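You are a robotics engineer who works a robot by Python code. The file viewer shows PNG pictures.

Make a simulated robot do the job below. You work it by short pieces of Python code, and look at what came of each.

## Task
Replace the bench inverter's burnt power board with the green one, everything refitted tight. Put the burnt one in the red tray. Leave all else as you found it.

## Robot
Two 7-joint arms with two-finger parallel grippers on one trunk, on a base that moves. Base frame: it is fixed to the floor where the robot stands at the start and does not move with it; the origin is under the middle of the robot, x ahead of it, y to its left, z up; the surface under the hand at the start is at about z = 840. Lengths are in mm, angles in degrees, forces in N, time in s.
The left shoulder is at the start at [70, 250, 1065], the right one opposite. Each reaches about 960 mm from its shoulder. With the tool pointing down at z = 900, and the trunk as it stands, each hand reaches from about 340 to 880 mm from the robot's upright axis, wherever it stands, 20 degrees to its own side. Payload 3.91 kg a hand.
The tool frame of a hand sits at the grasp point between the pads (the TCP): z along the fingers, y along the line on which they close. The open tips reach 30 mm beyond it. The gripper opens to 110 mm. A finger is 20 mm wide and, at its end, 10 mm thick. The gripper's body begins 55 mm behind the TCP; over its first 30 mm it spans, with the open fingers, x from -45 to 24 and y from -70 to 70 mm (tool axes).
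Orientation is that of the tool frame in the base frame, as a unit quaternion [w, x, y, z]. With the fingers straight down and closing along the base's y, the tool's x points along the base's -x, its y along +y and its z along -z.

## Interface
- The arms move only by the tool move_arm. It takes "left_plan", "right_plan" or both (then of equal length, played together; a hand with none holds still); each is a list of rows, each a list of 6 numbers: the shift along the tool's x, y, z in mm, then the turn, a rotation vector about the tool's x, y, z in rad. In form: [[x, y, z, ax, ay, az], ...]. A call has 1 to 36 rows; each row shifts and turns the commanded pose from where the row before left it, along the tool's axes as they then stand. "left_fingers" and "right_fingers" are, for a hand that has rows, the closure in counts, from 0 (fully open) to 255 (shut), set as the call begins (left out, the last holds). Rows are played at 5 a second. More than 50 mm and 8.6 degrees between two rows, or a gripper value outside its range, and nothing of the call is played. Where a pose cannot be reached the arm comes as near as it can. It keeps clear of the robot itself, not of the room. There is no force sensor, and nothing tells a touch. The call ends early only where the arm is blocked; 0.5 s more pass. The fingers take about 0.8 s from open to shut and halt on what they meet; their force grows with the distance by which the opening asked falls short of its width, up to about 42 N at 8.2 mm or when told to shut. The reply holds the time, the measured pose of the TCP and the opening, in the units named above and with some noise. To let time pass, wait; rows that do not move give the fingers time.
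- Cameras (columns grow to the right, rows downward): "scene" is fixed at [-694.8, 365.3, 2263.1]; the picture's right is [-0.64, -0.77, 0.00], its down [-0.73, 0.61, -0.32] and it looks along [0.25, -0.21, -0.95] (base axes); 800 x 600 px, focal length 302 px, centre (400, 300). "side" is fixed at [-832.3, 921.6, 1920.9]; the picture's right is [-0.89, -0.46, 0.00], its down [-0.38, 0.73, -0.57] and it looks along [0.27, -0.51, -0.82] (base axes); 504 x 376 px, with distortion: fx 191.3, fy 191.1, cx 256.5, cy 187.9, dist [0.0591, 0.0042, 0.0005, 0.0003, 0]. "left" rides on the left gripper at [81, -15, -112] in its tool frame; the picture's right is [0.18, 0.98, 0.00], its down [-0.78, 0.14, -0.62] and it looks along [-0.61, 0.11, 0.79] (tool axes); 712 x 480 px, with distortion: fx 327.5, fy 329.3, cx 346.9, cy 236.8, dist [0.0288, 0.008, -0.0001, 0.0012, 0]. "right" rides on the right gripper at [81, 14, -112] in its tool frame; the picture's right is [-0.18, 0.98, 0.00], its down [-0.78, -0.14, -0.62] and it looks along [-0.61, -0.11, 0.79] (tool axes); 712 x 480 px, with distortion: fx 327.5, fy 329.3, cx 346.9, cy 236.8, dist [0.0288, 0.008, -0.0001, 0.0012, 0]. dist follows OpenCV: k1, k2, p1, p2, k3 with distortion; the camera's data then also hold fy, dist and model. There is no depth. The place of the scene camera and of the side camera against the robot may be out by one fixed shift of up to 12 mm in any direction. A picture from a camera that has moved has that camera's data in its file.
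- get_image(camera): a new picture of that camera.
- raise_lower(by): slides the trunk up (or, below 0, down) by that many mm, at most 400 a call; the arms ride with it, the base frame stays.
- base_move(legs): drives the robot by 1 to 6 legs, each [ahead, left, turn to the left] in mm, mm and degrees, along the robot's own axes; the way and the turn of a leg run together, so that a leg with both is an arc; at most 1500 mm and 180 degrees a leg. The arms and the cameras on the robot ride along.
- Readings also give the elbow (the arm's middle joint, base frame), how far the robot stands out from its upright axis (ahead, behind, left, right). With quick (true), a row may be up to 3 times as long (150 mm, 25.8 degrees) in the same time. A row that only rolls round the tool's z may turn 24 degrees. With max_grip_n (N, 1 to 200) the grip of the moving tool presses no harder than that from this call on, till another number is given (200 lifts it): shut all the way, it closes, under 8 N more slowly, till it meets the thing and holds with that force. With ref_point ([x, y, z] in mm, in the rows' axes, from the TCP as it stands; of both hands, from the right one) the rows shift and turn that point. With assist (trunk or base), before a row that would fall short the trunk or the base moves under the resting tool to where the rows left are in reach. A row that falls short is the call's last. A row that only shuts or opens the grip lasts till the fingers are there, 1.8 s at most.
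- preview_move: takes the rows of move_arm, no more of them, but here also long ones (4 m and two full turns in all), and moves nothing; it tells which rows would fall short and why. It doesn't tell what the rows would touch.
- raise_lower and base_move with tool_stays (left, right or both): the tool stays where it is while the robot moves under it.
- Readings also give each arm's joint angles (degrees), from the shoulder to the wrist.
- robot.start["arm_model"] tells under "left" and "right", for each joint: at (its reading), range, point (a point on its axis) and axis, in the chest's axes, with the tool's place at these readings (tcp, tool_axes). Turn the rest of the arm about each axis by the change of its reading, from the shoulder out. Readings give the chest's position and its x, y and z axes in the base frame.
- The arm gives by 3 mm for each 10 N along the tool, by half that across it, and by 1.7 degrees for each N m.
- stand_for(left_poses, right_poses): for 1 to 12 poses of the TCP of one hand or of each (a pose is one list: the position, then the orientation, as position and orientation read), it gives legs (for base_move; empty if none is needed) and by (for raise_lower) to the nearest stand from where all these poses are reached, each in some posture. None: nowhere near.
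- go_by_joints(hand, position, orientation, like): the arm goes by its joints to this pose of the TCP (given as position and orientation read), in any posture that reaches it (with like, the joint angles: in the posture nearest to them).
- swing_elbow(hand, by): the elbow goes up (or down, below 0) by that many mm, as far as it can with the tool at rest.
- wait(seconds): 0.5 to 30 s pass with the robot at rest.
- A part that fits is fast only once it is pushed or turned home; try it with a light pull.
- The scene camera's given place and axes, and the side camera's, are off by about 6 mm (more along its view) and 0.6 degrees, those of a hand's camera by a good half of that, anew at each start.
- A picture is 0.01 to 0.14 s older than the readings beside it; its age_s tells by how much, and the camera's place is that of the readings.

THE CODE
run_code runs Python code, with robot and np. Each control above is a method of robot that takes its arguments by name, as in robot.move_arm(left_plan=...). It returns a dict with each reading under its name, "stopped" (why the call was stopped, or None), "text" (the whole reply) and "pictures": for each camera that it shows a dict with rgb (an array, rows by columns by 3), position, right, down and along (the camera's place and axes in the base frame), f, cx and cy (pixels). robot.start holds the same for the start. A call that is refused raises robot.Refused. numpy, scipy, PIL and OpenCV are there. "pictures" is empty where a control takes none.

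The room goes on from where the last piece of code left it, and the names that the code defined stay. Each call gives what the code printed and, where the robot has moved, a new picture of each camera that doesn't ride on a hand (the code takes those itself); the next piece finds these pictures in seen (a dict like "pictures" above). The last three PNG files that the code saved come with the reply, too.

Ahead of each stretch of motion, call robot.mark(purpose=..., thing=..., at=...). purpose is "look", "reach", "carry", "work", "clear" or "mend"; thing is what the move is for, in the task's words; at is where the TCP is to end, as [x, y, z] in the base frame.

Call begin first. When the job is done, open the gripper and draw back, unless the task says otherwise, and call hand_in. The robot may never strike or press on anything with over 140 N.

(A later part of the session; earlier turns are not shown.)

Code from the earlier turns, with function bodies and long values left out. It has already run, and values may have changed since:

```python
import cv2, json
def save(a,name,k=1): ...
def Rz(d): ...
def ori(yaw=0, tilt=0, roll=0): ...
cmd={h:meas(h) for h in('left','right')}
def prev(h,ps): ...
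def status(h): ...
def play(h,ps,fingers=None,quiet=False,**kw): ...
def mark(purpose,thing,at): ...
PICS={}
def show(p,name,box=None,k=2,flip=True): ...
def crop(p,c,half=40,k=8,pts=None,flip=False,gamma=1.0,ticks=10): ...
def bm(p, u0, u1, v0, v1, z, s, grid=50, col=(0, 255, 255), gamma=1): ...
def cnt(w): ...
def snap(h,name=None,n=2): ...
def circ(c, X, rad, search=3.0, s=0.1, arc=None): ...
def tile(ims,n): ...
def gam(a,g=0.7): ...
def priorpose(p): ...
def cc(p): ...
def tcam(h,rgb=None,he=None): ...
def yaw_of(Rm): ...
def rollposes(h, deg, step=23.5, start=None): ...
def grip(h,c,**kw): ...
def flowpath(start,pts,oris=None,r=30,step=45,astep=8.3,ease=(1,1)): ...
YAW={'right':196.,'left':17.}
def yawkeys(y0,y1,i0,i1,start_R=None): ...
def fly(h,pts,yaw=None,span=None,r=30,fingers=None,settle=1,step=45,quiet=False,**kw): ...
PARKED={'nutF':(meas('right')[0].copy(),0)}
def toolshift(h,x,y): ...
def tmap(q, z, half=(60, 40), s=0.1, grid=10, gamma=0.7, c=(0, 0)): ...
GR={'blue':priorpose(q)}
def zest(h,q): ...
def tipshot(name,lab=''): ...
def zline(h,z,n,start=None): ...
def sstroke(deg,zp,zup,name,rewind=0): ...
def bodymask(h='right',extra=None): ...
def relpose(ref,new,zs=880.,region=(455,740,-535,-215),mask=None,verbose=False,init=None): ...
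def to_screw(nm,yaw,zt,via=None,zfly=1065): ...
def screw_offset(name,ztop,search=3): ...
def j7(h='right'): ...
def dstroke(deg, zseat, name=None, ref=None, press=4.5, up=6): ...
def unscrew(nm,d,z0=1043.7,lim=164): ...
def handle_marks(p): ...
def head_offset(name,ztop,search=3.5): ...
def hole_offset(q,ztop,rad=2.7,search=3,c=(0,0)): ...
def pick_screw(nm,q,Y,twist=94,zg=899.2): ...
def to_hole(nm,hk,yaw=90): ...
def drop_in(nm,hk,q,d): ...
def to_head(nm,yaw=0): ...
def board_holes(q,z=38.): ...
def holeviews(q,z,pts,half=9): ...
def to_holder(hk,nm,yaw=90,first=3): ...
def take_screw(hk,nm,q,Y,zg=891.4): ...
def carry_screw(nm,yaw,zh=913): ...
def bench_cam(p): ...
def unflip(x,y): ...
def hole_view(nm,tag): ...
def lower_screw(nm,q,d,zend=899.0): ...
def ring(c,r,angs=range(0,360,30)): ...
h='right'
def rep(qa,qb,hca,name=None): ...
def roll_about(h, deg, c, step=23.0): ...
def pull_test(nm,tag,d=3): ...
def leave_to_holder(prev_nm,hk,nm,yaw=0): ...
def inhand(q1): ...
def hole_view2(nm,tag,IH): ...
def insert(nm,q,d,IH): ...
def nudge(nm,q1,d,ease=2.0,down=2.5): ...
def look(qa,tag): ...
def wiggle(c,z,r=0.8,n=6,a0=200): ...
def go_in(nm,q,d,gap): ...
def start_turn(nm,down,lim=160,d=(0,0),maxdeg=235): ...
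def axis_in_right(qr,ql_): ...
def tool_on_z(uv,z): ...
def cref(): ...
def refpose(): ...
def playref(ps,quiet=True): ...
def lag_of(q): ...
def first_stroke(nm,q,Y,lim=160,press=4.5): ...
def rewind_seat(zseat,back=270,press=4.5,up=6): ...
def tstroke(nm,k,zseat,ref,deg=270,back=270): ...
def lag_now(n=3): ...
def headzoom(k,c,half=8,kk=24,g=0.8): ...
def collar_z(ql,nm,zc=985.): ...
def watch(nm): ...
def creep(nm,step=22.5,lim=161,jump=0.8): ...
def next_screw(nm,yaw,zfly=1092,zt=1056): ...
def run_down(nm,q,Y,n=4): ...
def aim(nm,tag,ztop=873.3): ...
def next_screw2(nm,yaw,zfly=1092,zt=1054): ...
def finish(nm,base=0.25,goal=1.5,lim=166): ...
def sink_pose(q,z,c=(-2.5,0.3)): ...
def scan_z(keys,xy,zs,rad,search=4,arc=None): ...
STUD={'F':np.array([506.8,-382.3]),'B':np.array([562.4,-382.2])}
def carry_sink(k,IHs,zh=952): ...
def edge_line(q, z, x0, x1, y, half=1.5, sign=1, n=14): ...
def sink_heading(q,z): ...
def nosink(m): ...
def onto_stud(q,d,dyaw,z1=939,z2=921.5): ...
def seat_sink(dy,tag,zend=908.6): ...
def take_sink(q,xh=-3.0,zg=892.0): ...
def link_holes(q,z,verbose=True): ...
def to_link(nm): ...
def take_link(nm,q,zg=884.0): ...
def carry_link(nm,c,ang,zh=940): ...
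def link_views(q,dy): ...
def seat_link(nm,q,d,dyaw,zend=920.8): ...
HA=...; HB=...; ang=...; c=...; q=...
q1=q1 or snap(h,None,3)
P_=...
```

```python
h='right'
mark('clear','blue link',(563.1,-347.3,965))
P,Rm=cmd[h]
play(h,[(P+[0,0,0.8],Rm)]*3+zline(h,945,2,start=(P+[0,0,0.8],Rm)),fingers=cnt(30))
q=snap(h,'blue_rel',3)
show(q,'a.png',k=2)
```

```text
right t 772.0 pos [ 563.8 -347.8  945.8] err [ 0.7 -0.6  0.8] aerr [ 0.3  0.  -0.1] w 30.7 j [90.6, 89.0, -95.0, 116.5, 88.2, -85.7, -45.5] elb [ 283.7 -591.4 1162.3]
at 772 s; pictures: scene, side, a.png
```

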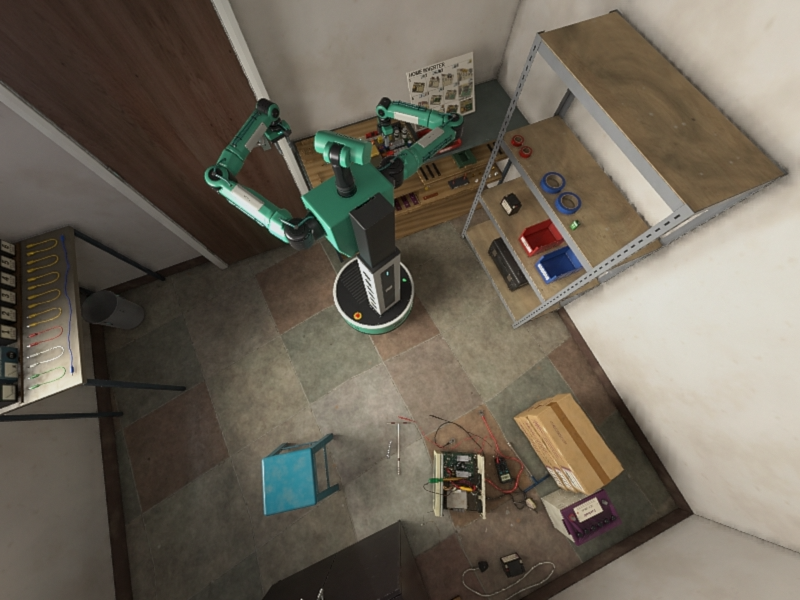

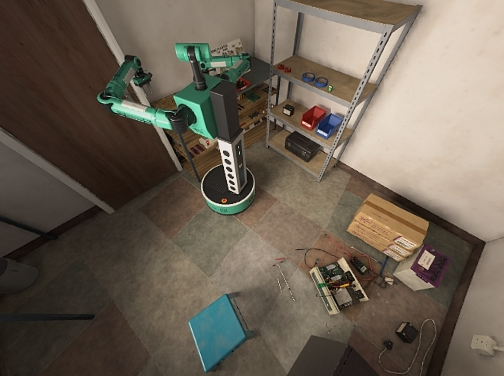

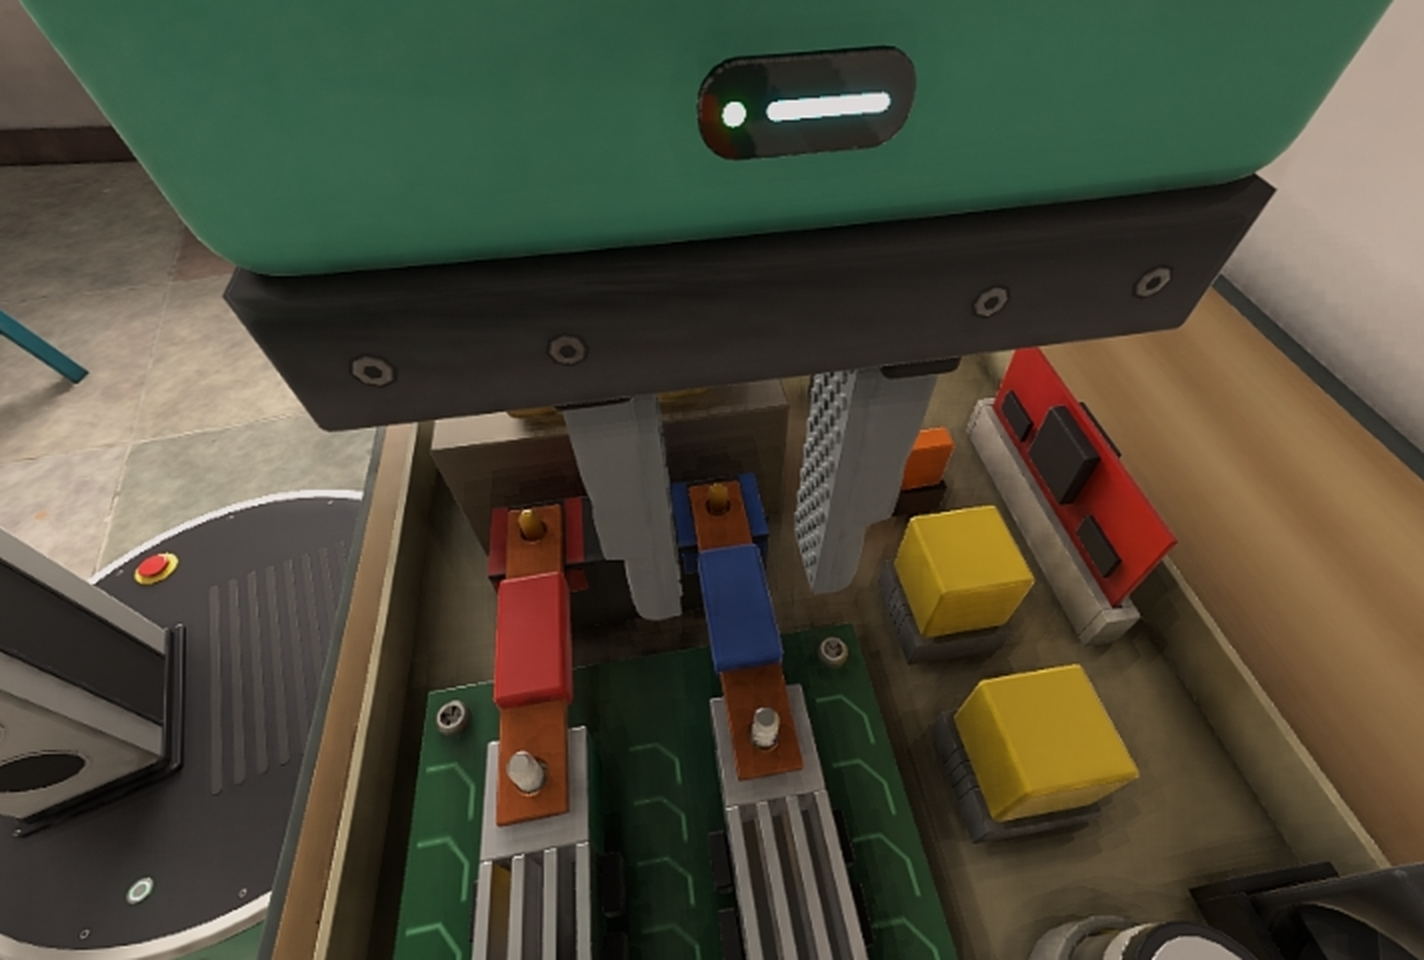

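```python
mark('reach','brass thumb nut (rear)',(573,-160,885))
pts=[(563.5,-347.3,985),(573,-160,985),(573,-160,903)]
ps=flowpath(cmd[h],pts,yawkeys(90,0,0.6,2.3),35,45)
prev(h,ps)
fly(h,pts,yaw=0,span=(0.6,2.3),r=35,fingers=cnt(37))
q=snap(h,'nB_hover',3)
P,Rm=priorpose(q); print(P)
c=cc(q)
X,r=circ(c,[573,-160,863],12.3,4); print(X,r)
X2,r2=circ(tcam('right',q['rgb']),[0,0,P[2]-863],12.3,4); print(X2,r2)
show(q,'a.png',k=2)
save(tmap(q,P[2]-863,(25,25),0.06,5),'b.png')
```

```text
every row is in reach
right t 775.5 pos [ 572.2 -160.2  903.1] err [-0.8 -0.2  0.1] aerr [ 0.1 -0.3  0.2] w 36.9 j [90.3, 64.1, -100.7, 117.4, 84.7, -80.4, 70.5] elb [ 425.4 -497.7 1158.2]
[ 571.9 -160.7  903.1]
[ 572.4 -159.9  863. ] 12.29160324978521
[-0.3  0.8 40.1] 12.271236139622498
at 776 s; pictures: scene, side, a.png, b.png
```

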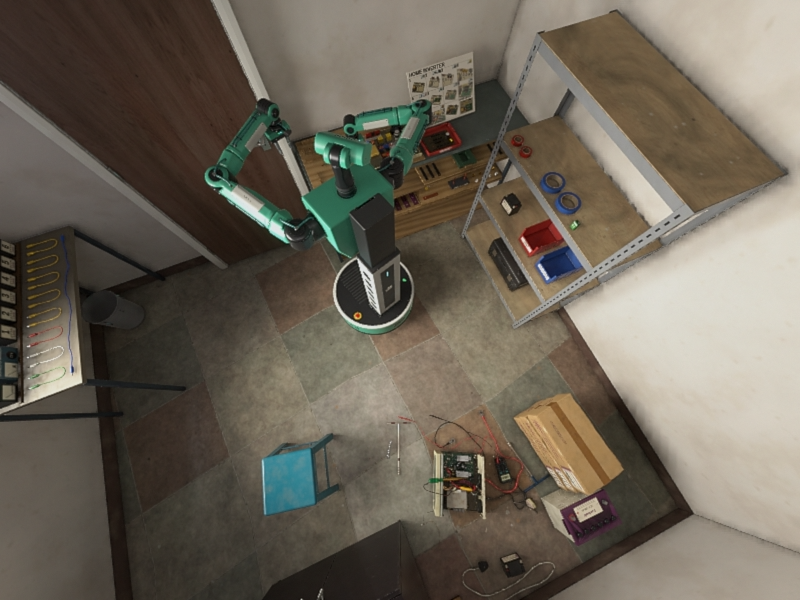

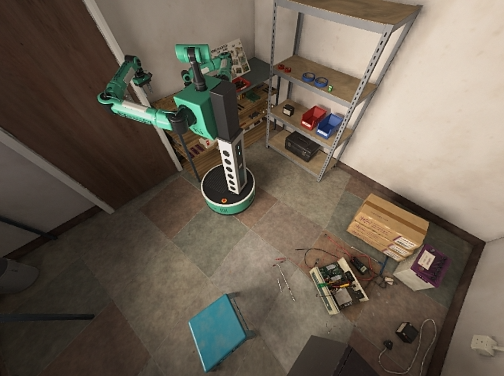

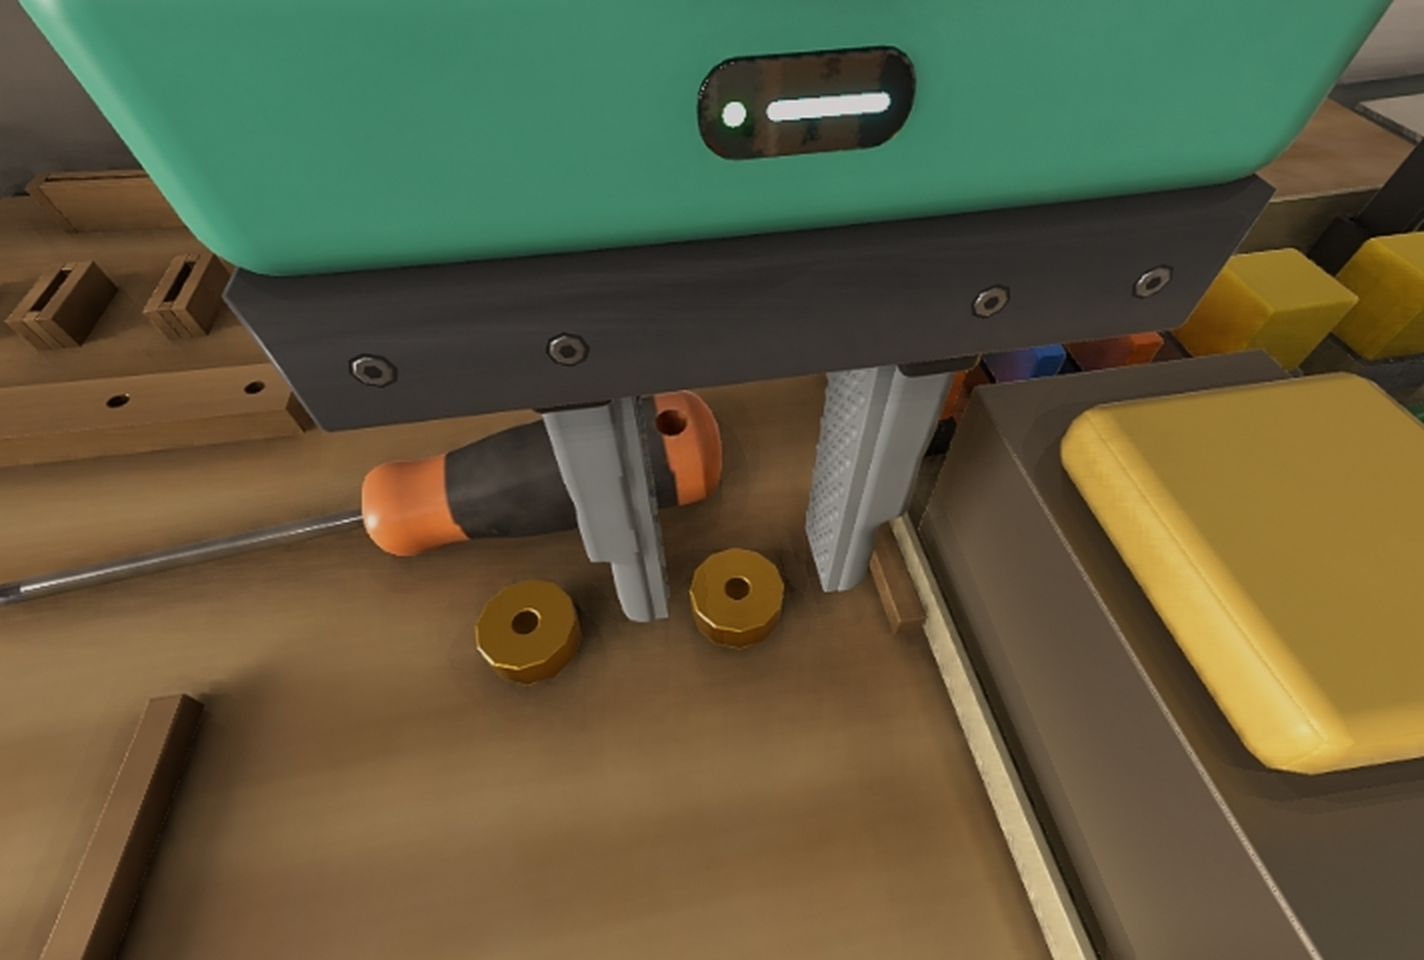

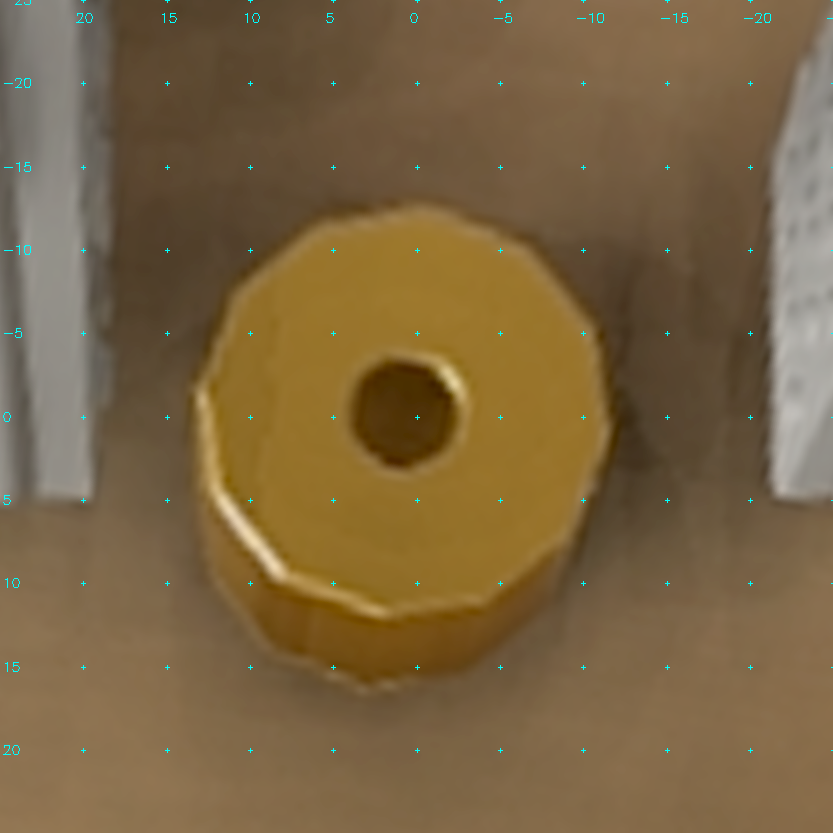

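```python
P1=np.array([573.2,-159.3,885.0])
P0=cmd[h][0]
ps=[(P0+(P1-P0)*k,ori(y)) for k,y in((0.45,5),(0.8,9),(1,9),(1,9))]
play(h,ps); YAW[h]=9
q=snap(h,'nB_pre',3); P,Rm=priorpose(q)
print(circ(tcam('right',q['rgb']),[0,0,P[2]-863],12.3,3))
save(tmap(q,P[2]-863,(25,25),0.06,5),'b.png')
```

```text
right t 776.6 pos [ 572.1 -159.6  885.9] err [-1.1 -0.3  0.9] aerr [ 0.1 -0.2 -0. ] w 36.9 j [88.4, 63.6, -101.3, 116.6, 83.2, -78.7, 61.9] elb [ 428.3 -496.5 1152.9]
(array([-0. , -0.4, 22.8]), np.float64(12.317262617091197))
at 777 s; pictures: scene, side, b.png
```

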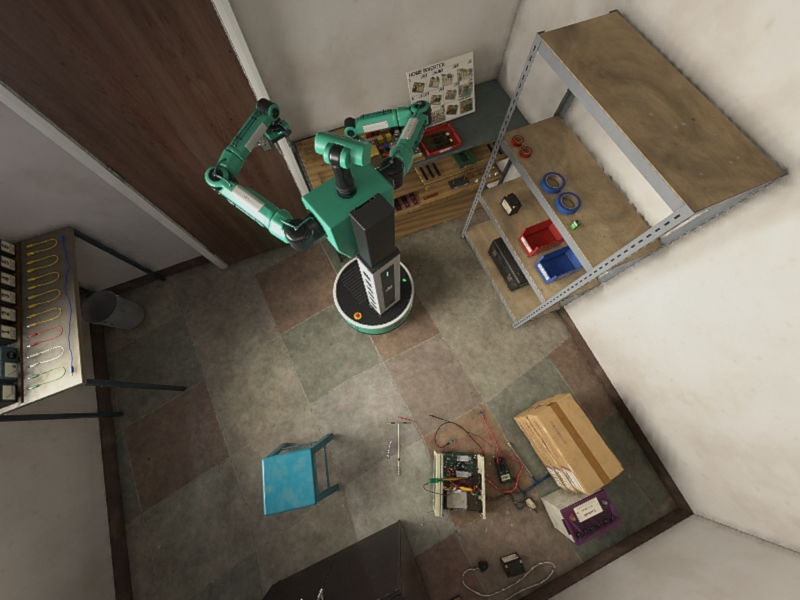

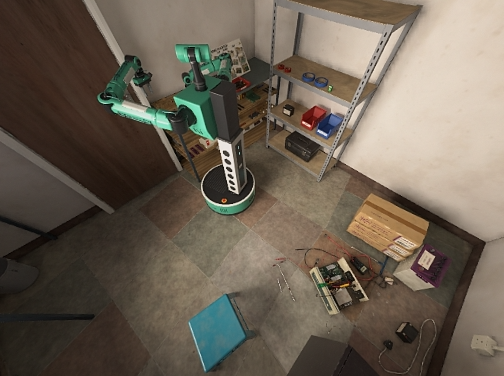

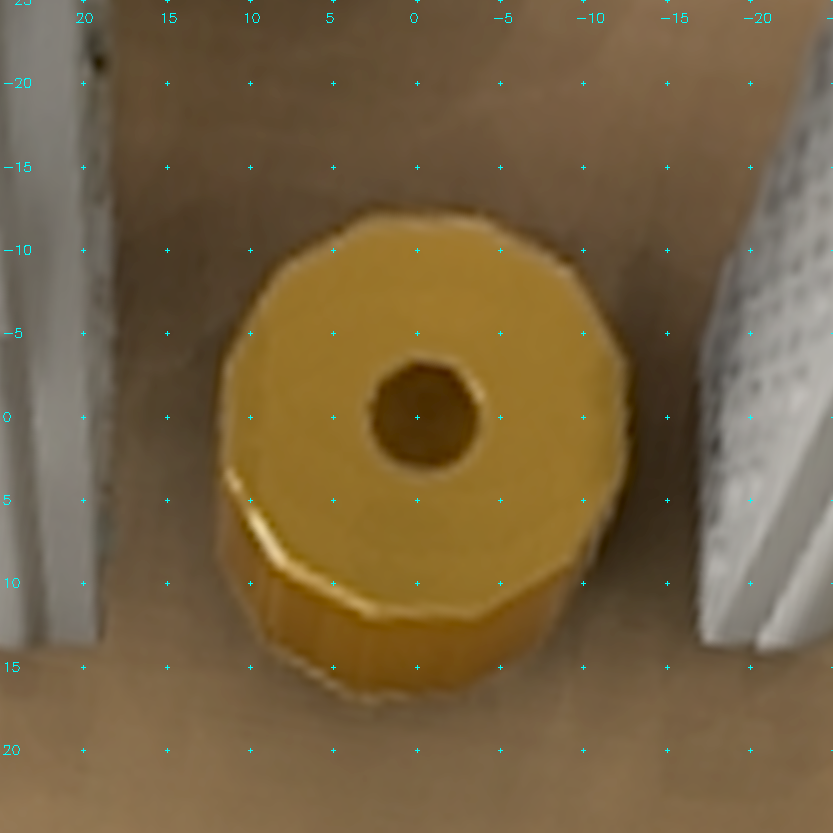

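```python
grip(h,255)
q=snap(h,'nB_grip',3); P,Rm=priorpose(q); ZN=P[2]-863
print(ZN,circ(tcam('right',q['rgb']),[0,0,ZN],12.3,3))
mark('carry','brass thumb nut (rear)',(562.4,-382.2,934))
pts=[(573.2,-159.3,990),(562.6,-382.2,990),(562.6,-382.2,968)]
ps=flowpath(cmd[h],pts,yawkeys(9,200,0.7,2.6),30,45); print(len(ps))
r=prev(h,ps)
```

```text
right t 777.6 pos [ 572.3 -159.8  885.6] err [-0.9 -0.5  0.6] aerr [ 0.1 -0.1 -0. ] w 22.8 j [88.4, 63.6, -101.3, 116.5, 83.3, -78.7, 61.8] elb [ 428.3 -496.5 1152.9]
22.547107867675095 (array([-0.5, -0.1, 22.5]), np.float64(12.285297174551747))
27
every row is in reach
at 778 s; pictures: scene, side
```

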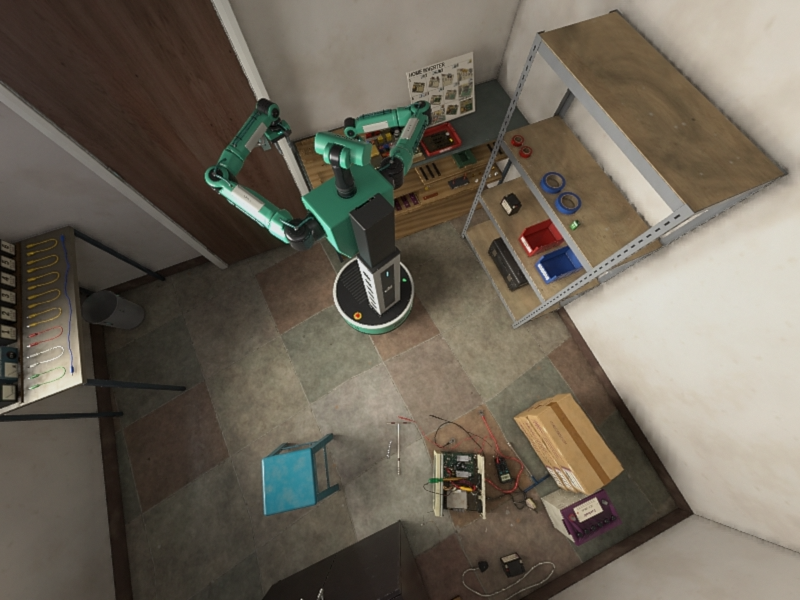

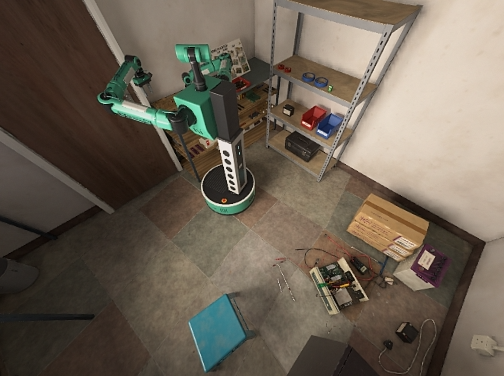

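```python
fly(h,pts,yaw=200,span=(0.7,2.6),r=30)
q=snap(h,'nB_h968',3); P,Rm=priorpose(q); print(P)
print(circ(tcam('right',q['rgb']),[0,0,ZN],12.3,3))
show(q,'a.png',k=2)
save(tmap(q,P[2]-904.5,(25,25),0.06,5),'b.png')
```

```text
right t 783.4 pos [ 564.  -384.5  968.9] err [ 1.4 -2.3  0.9] aerr [ 0.1 -0.3  0.1] w 22.8 j [90.4, 92.9, -90.0, 114.9, 90.0, -89.9, -161.0] elb [ 256.8 -603.3 1156.9]
[ 563.  -384.   969.2]
(array([-0.3, -0.2, 22.5]), np.float64(12.163937988797112))
at 783 s; pictures: scene, side, a.png, b.png
```

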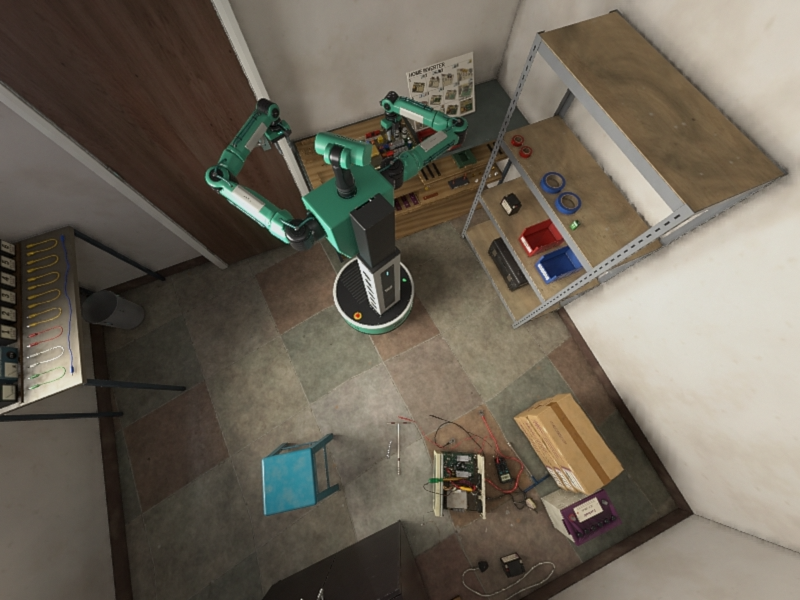

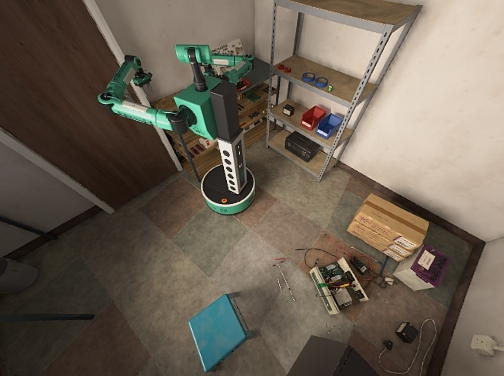

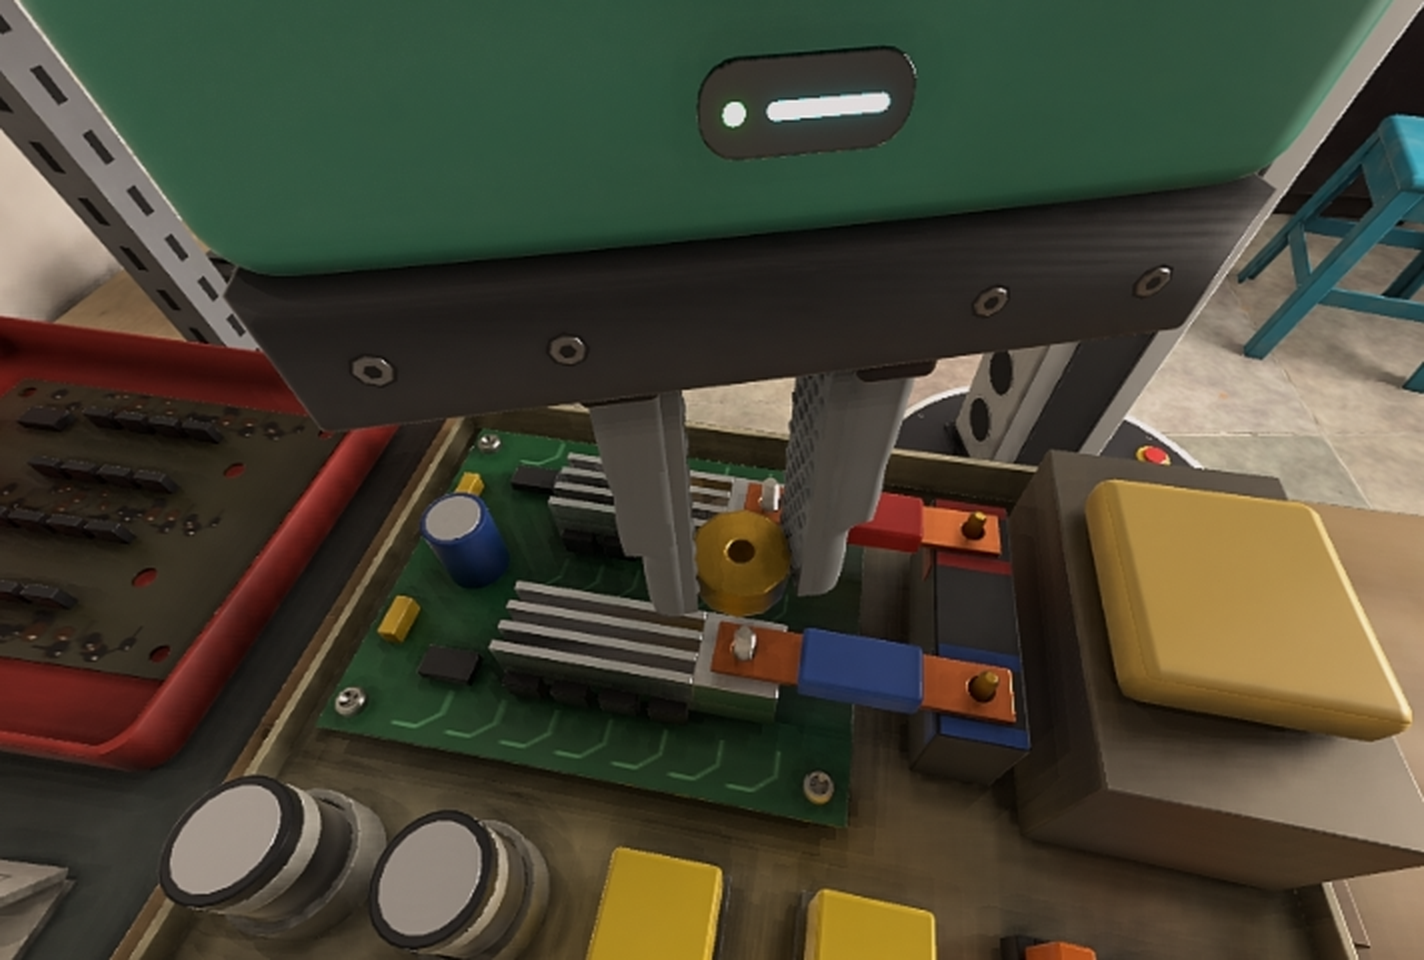

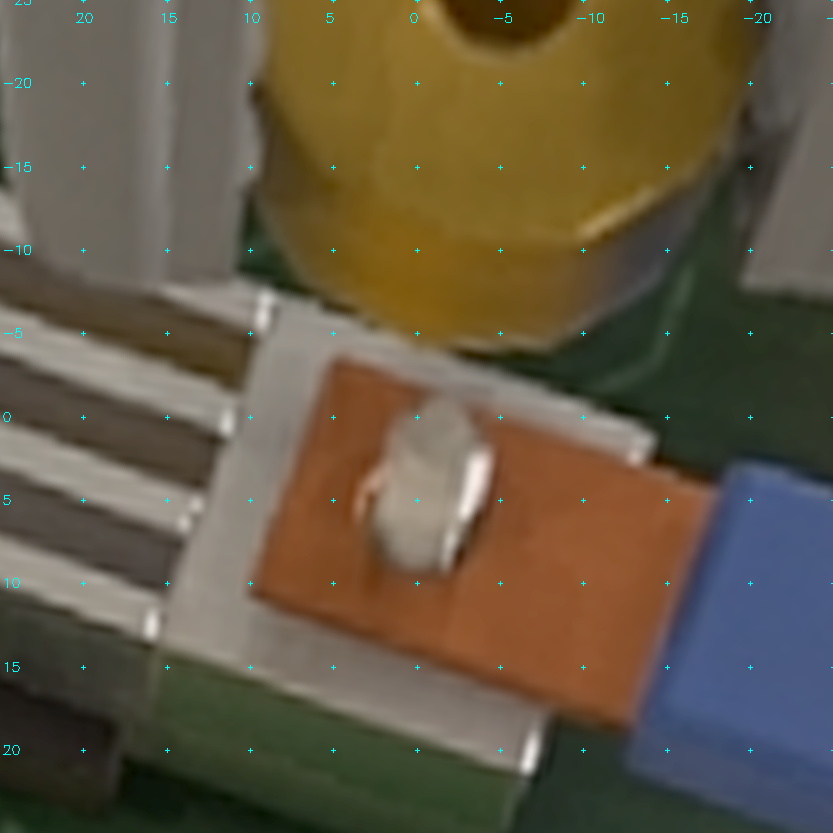

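```python
P1=toolshift(h,0.8,-1.4); P1[2]=941.0
P0,Rm=cmd[h]
ps=[(np.array([P1[0],P1[1],z]),Rm) for z in(957,947,942,941,941)]
play(h,ps)
q=snap(h,'nB_h941',3); P,Rq=priorpose(q); print(P)
ref=PICS['nB_h968']
Pn,Rn=relpose(ref,q,zs=885,verbose=True); print('rel',Pn)
Pr,Rr=priorpose(ref)
S=Pr+Rr@np.array([0.6,-1.5,Pr[2]-904.5]); print('stud',S,'in tool now',Rn.T@(S-Pn),'prior',Rq.T@(S-P))
show(q,'a.png',k=2)
save(np.hstack([bm(cc(x),490,590,-430,-310,894,0.15,10,gamma=0.7) for x in(ref,q)]),'b.png')
```

```text
right t 784.5 pos [ 562.6 -381.5  941.9] err [-0.3 -0.9  0.9] aerr [ 0.1 -0.3 -0. ] w 22.8 j [87.7, 92.6, -91.7, 115.0, 88.2, -85.8, -160.5] elb [ 259.6 -600.4 1158.2]
[ 561.8 -381.8  941.6]
266 pts, median res 1.14
rel [ 563.4 -381.1  942.1]
stud [ 563.4 -382.2  904.5] in tool now [-0.5  0.4 37.6] prior [ 1.1  1.  37.1]
at 785 s; pictures: scene, side, a.png, b.png
```

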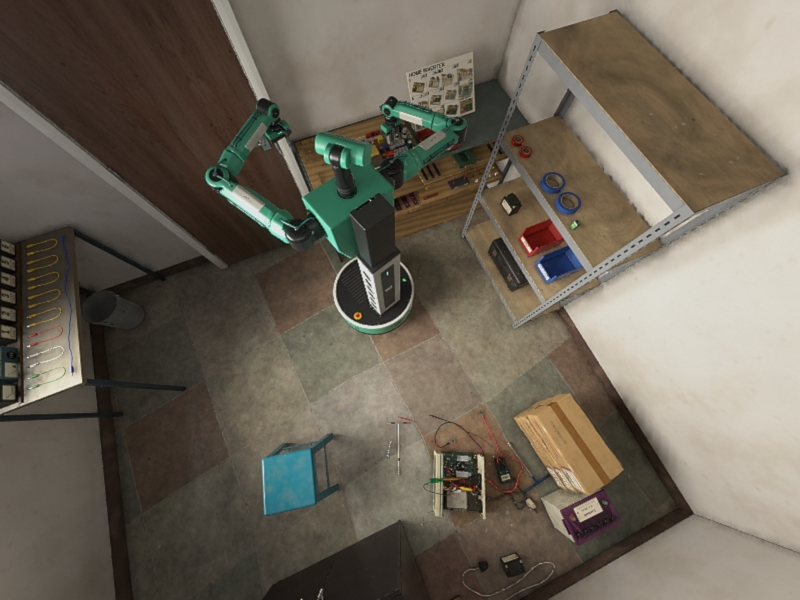

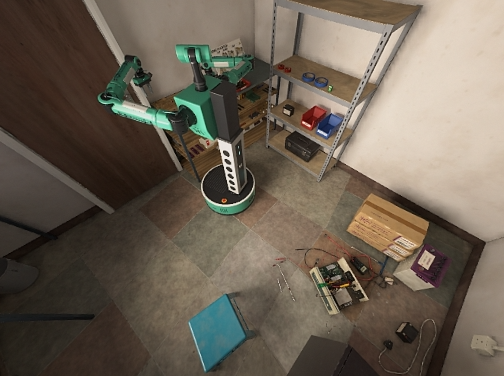

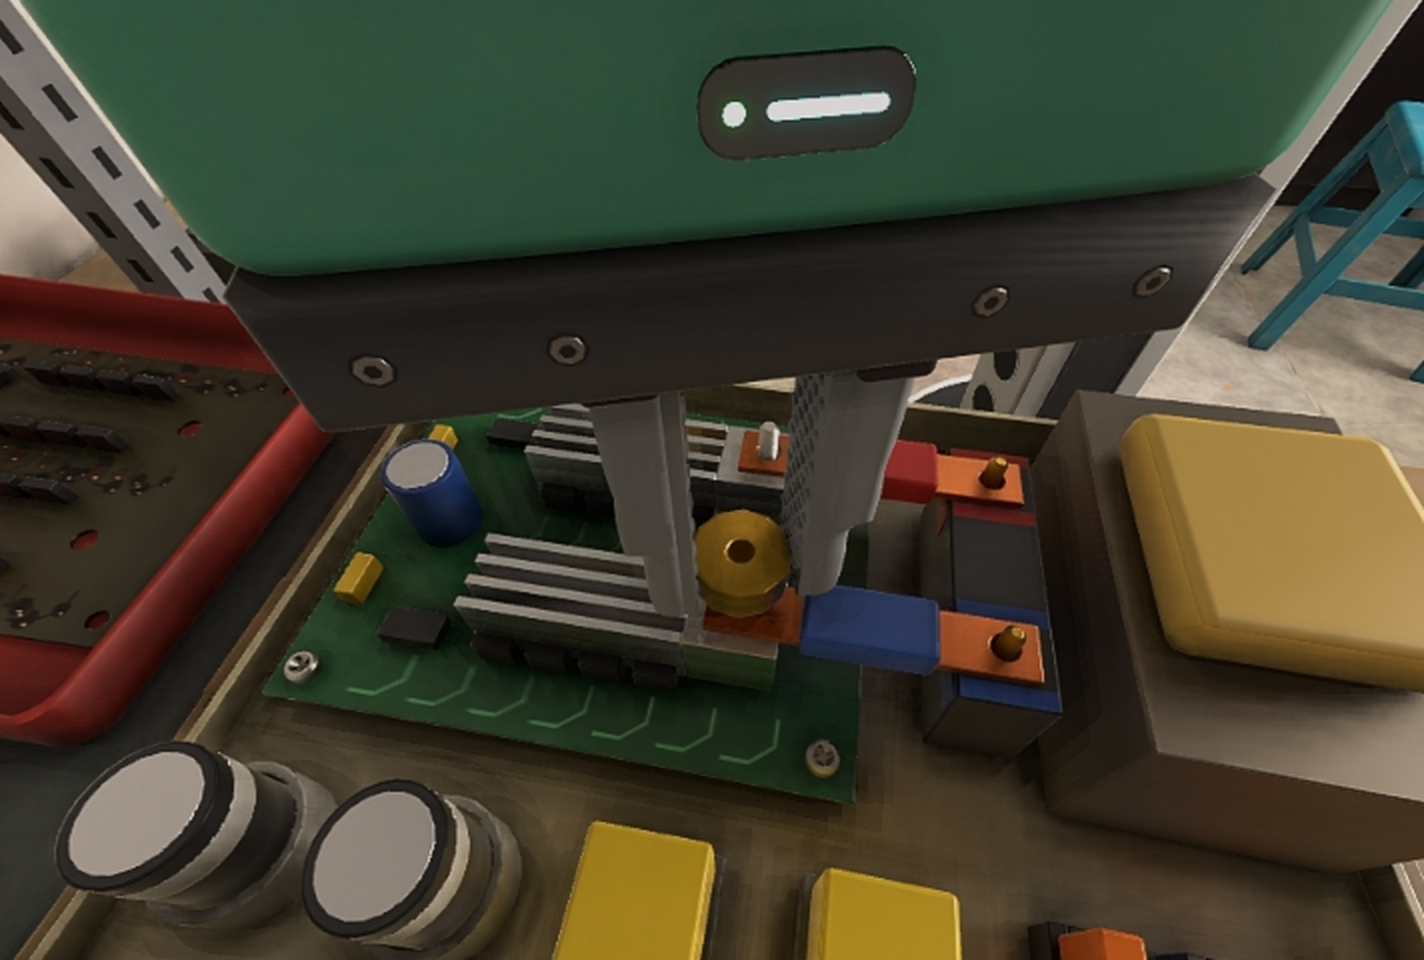

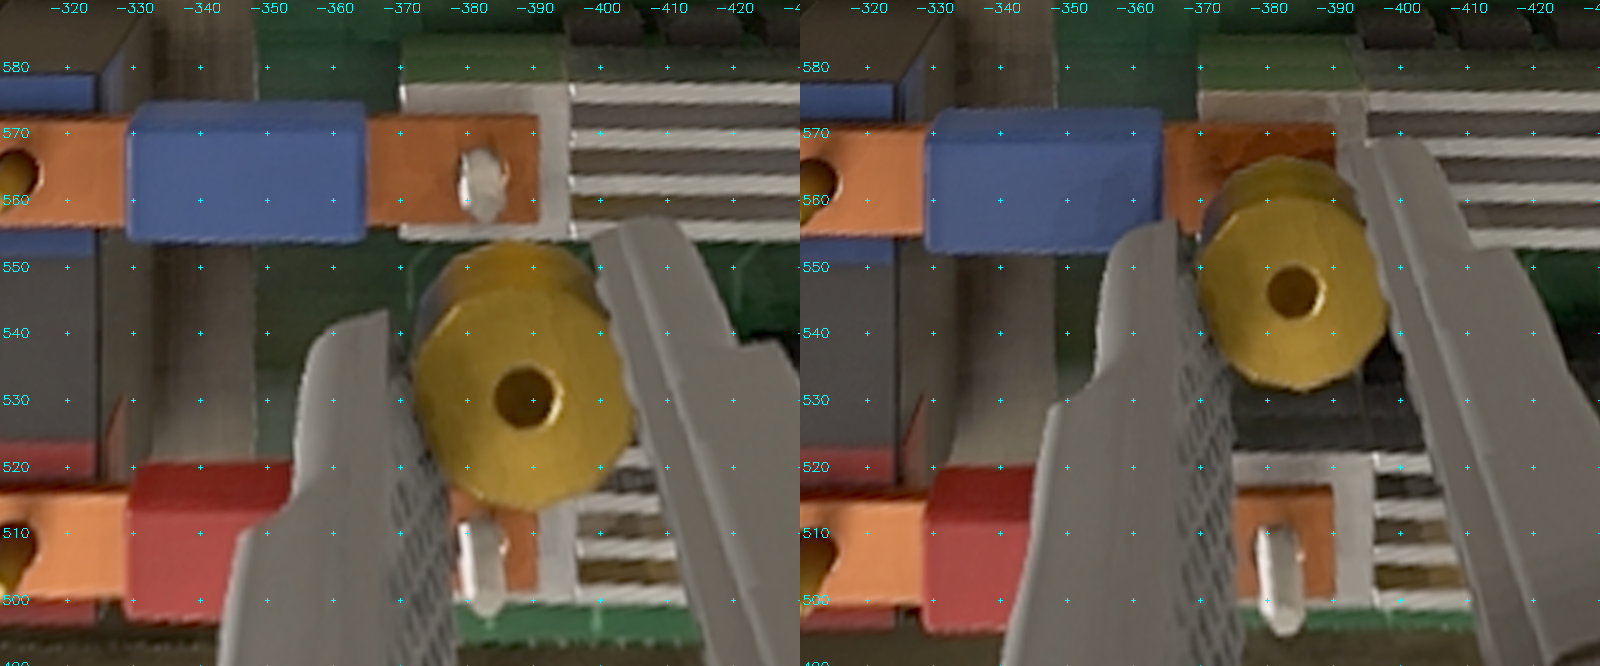

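```python
P0,Rm=cmd[h]; P1=P0+[0.9,0,0]
ps=[(np.array([P1[0],P1[1],z]),Rm) for z in(940,938,936,934.2,933,933)]
play(h,ps)
q=snap(h,'nB_on',3); P,Rq=priorpose(q); print(P,lag_of(q))
print(circ(tcam('right',q['rgb']),[0,0,ZN],12.3,3))
save(np.hstack([crop(x,(341,200),(45,40),8,gamma=0.7)[::-1,::-1] for x in(PICS['nB_h941'],q)]),'a.png')
save(np.hstack([bm(cc(x),490,590,-430,-310,894,0.15,10,gamma=0.7) for x in(PICS['nB_h941'],q)]),'b.png')
```

```text
right t 785.8 pos [ 562.6 -381.9  934.3] err [-1.1 -1.3  1.3] aerr [ 0.1 -0.1 -0.5] w 22.3 j [87.0, 92.2, -92.2, 114.5, 88.0, -84.9, -160.3] elb [ 261.2 -599.  1157.3]
[ 563.  -382.1  934. ] -0.423751381488529
(array([-0. , -0.1, 22.5]), np.float64(12.25250992213101))
at 786 s; pictures: scene, side, a.png, b.png
```

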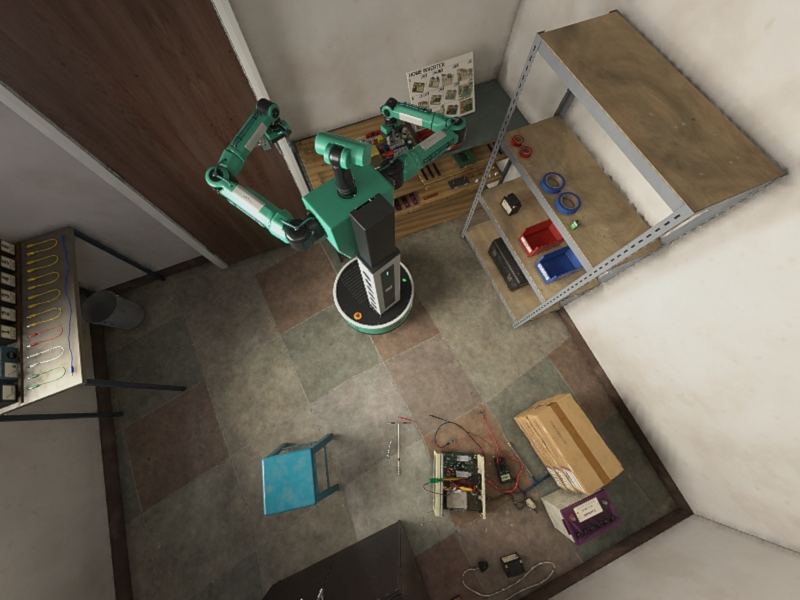

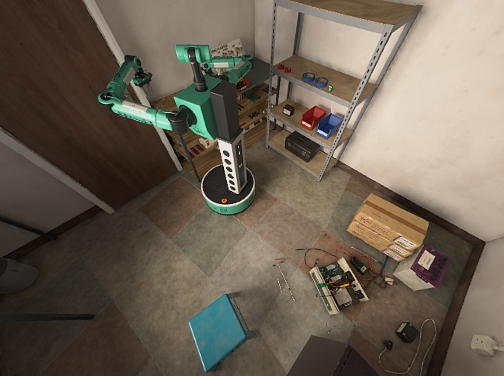

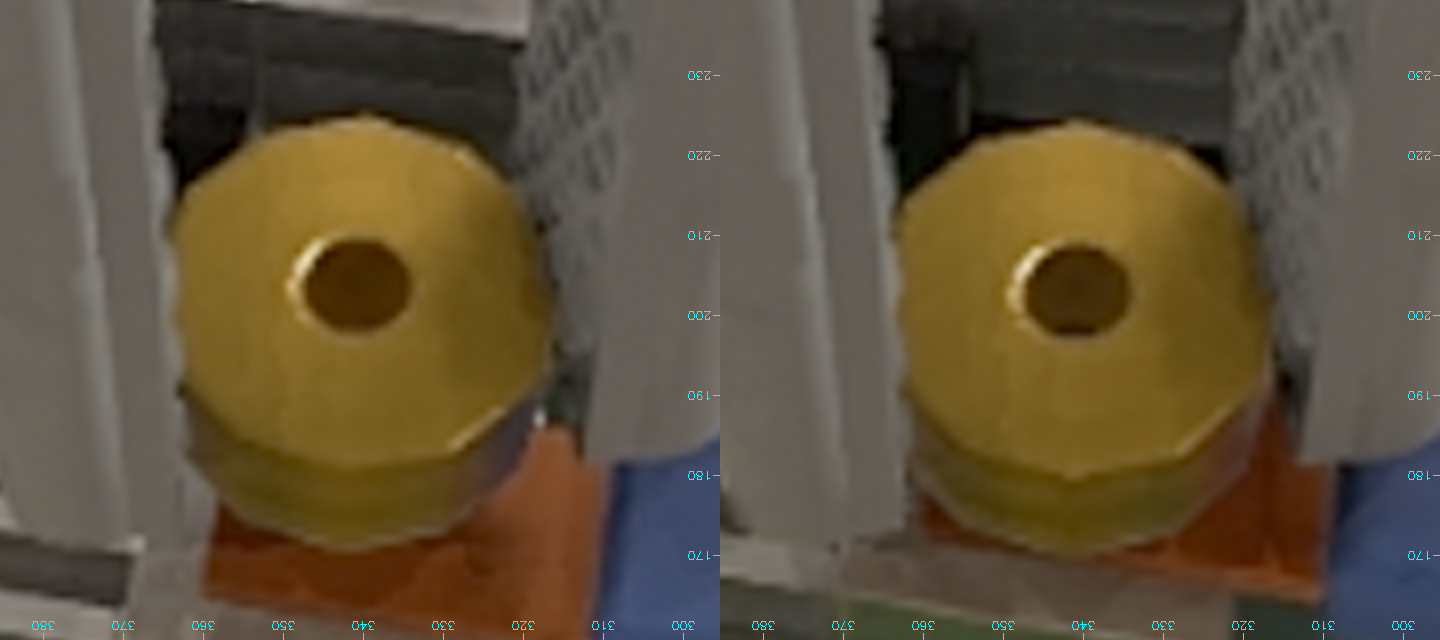

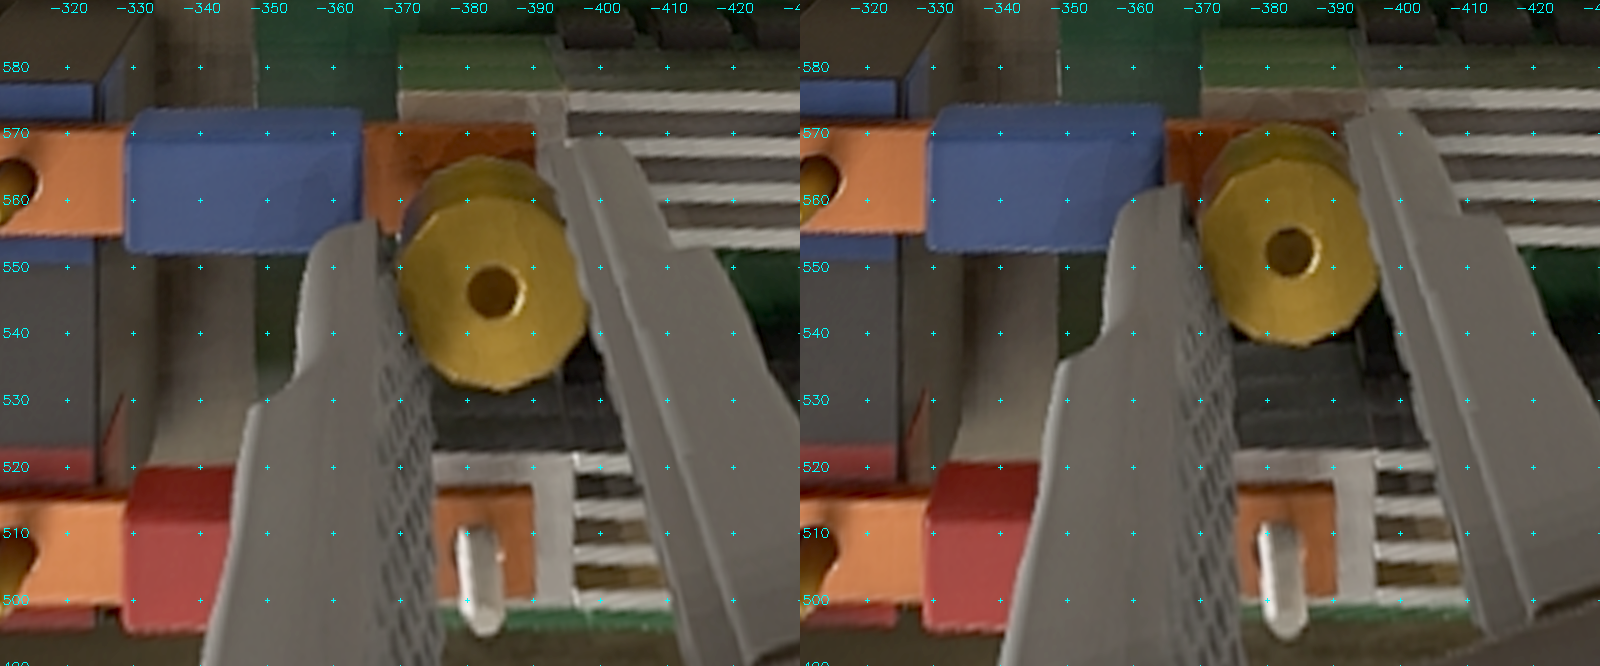

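```python
mark('work','brass thumb nut (rear)',(562.6,-382,931))
def screwposes(h,deg,z0,z1,start=None,step=23.5):
    P,Rm=start or cmd[h]; n=max(1,int(np.ceil(abs(deg)/step)))
    return [(np.array([P[0],P[1],z0+(z1-z0)*k/n]),Rm@Rz(-deg*k/n)) for k in range(1,n+1)]
P0,Rm=cmd[h]
ps=[(np.array([P0[0],P0[1],932.2]),Rm)]
ps+=rollposes(h,-320,start=ps[0]); ps+=[ps[-1]]
play(h,ps); YAW[h]-=320
qa=snap(h,'nB_s1',3); print(priorpose(qa)[0],lag_of(qa),circ(tcam('right',qa['rgb']),[0,0,ZN],12.3,3))
show(qa,'a.png',box=(150,60,560,330),k=3)
```

```text
right t 789.3 pos [ 563.1 -380.9  933. ] err [-0.7 -0.3  0.8] aerr [ 0.1 -0.1  0.3] w 22.4 j [71.2, 92.2, -77.0, 114.5, 88.1, -84.4, 159.3] elb [ 263.2 -600.3 1163.3]
[ 563.2 -381.1  933.4] 0.2963708155470499 (array([-0.1, -0.2, 22.5]), np.float64(12.361577094012045))
at 789 s; pictures: scene, side, a.png
```

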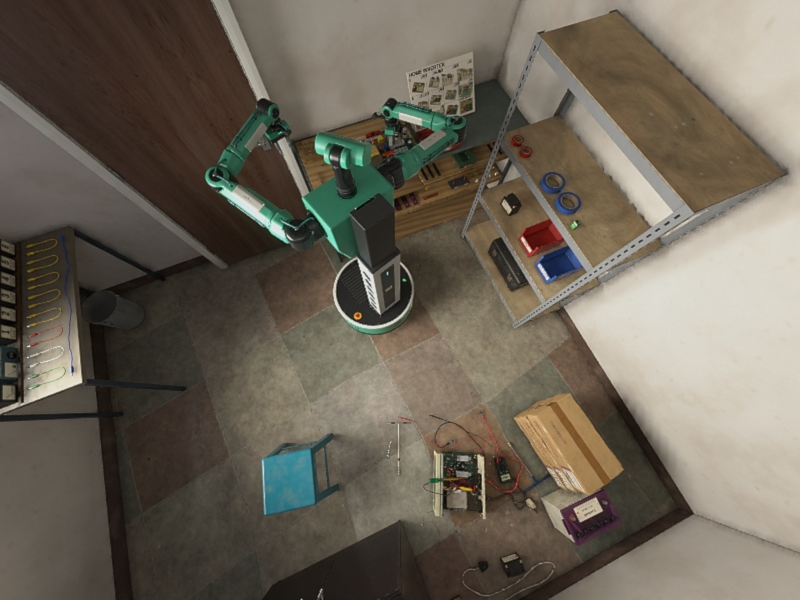

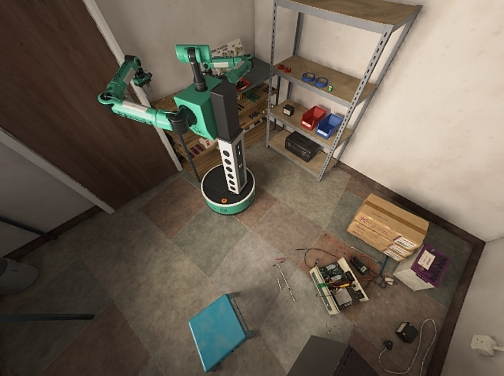

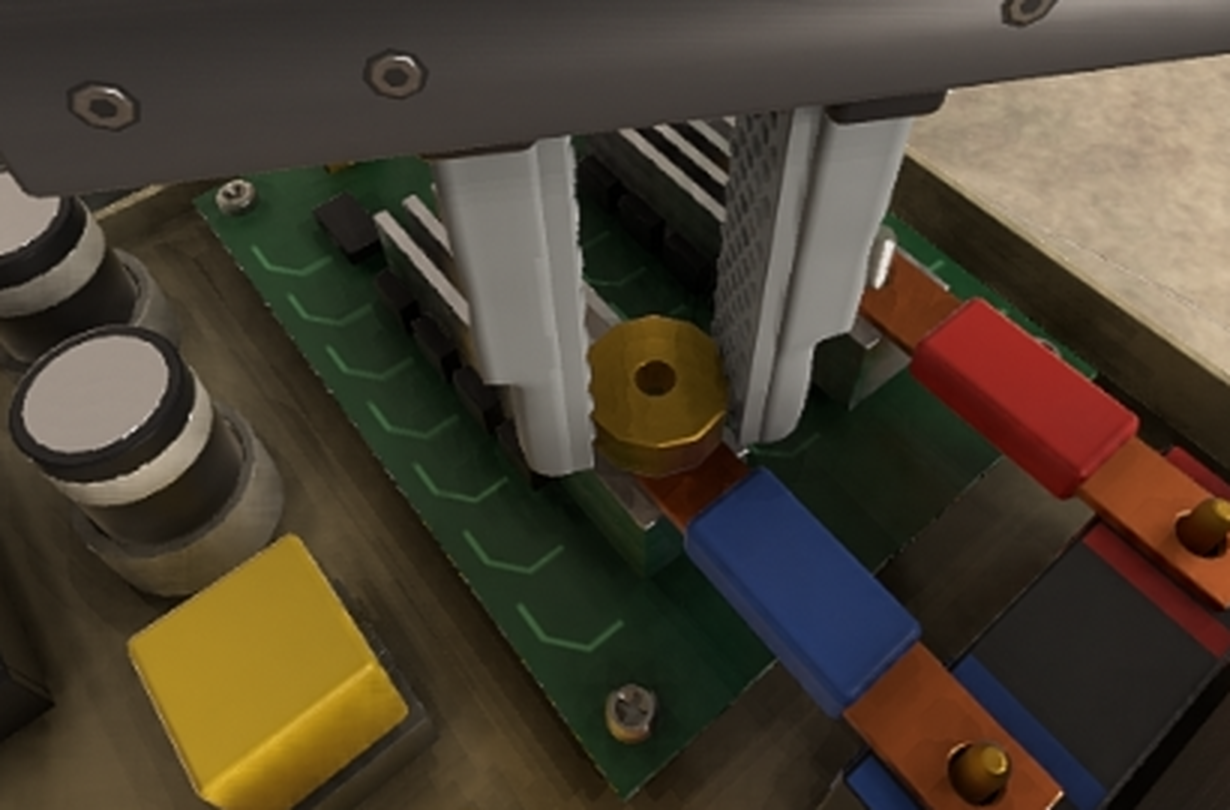

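```python
up,im=pull_test('B','nBp',4.5); status(h)
print(priorpose(PICS['nBpb'])[0])
save(np.hstack([crop(x,(341,200),(45,40),8,gamma=0.7)[::-1,::-1] for x in(PICS['nBpa'],PICS['nBpb'])]),'a.png')
```

```text
pull 4.5 rose 0.0
right t 789.9 pos [ 563.1 -380.9  933. ] err [-0.7 -0.3 -3.7] aerr [ 0.1 -0.1  0.4] w 22.4 j [71.3, 92.3, -76.8, 114.7, 88.1, -84.4, 159.3] elb [ 263.2 -600.3 1163.3]
[ 563.2 -381.1  933.4]
at 790 s; pictures: scene, side, a.png
```

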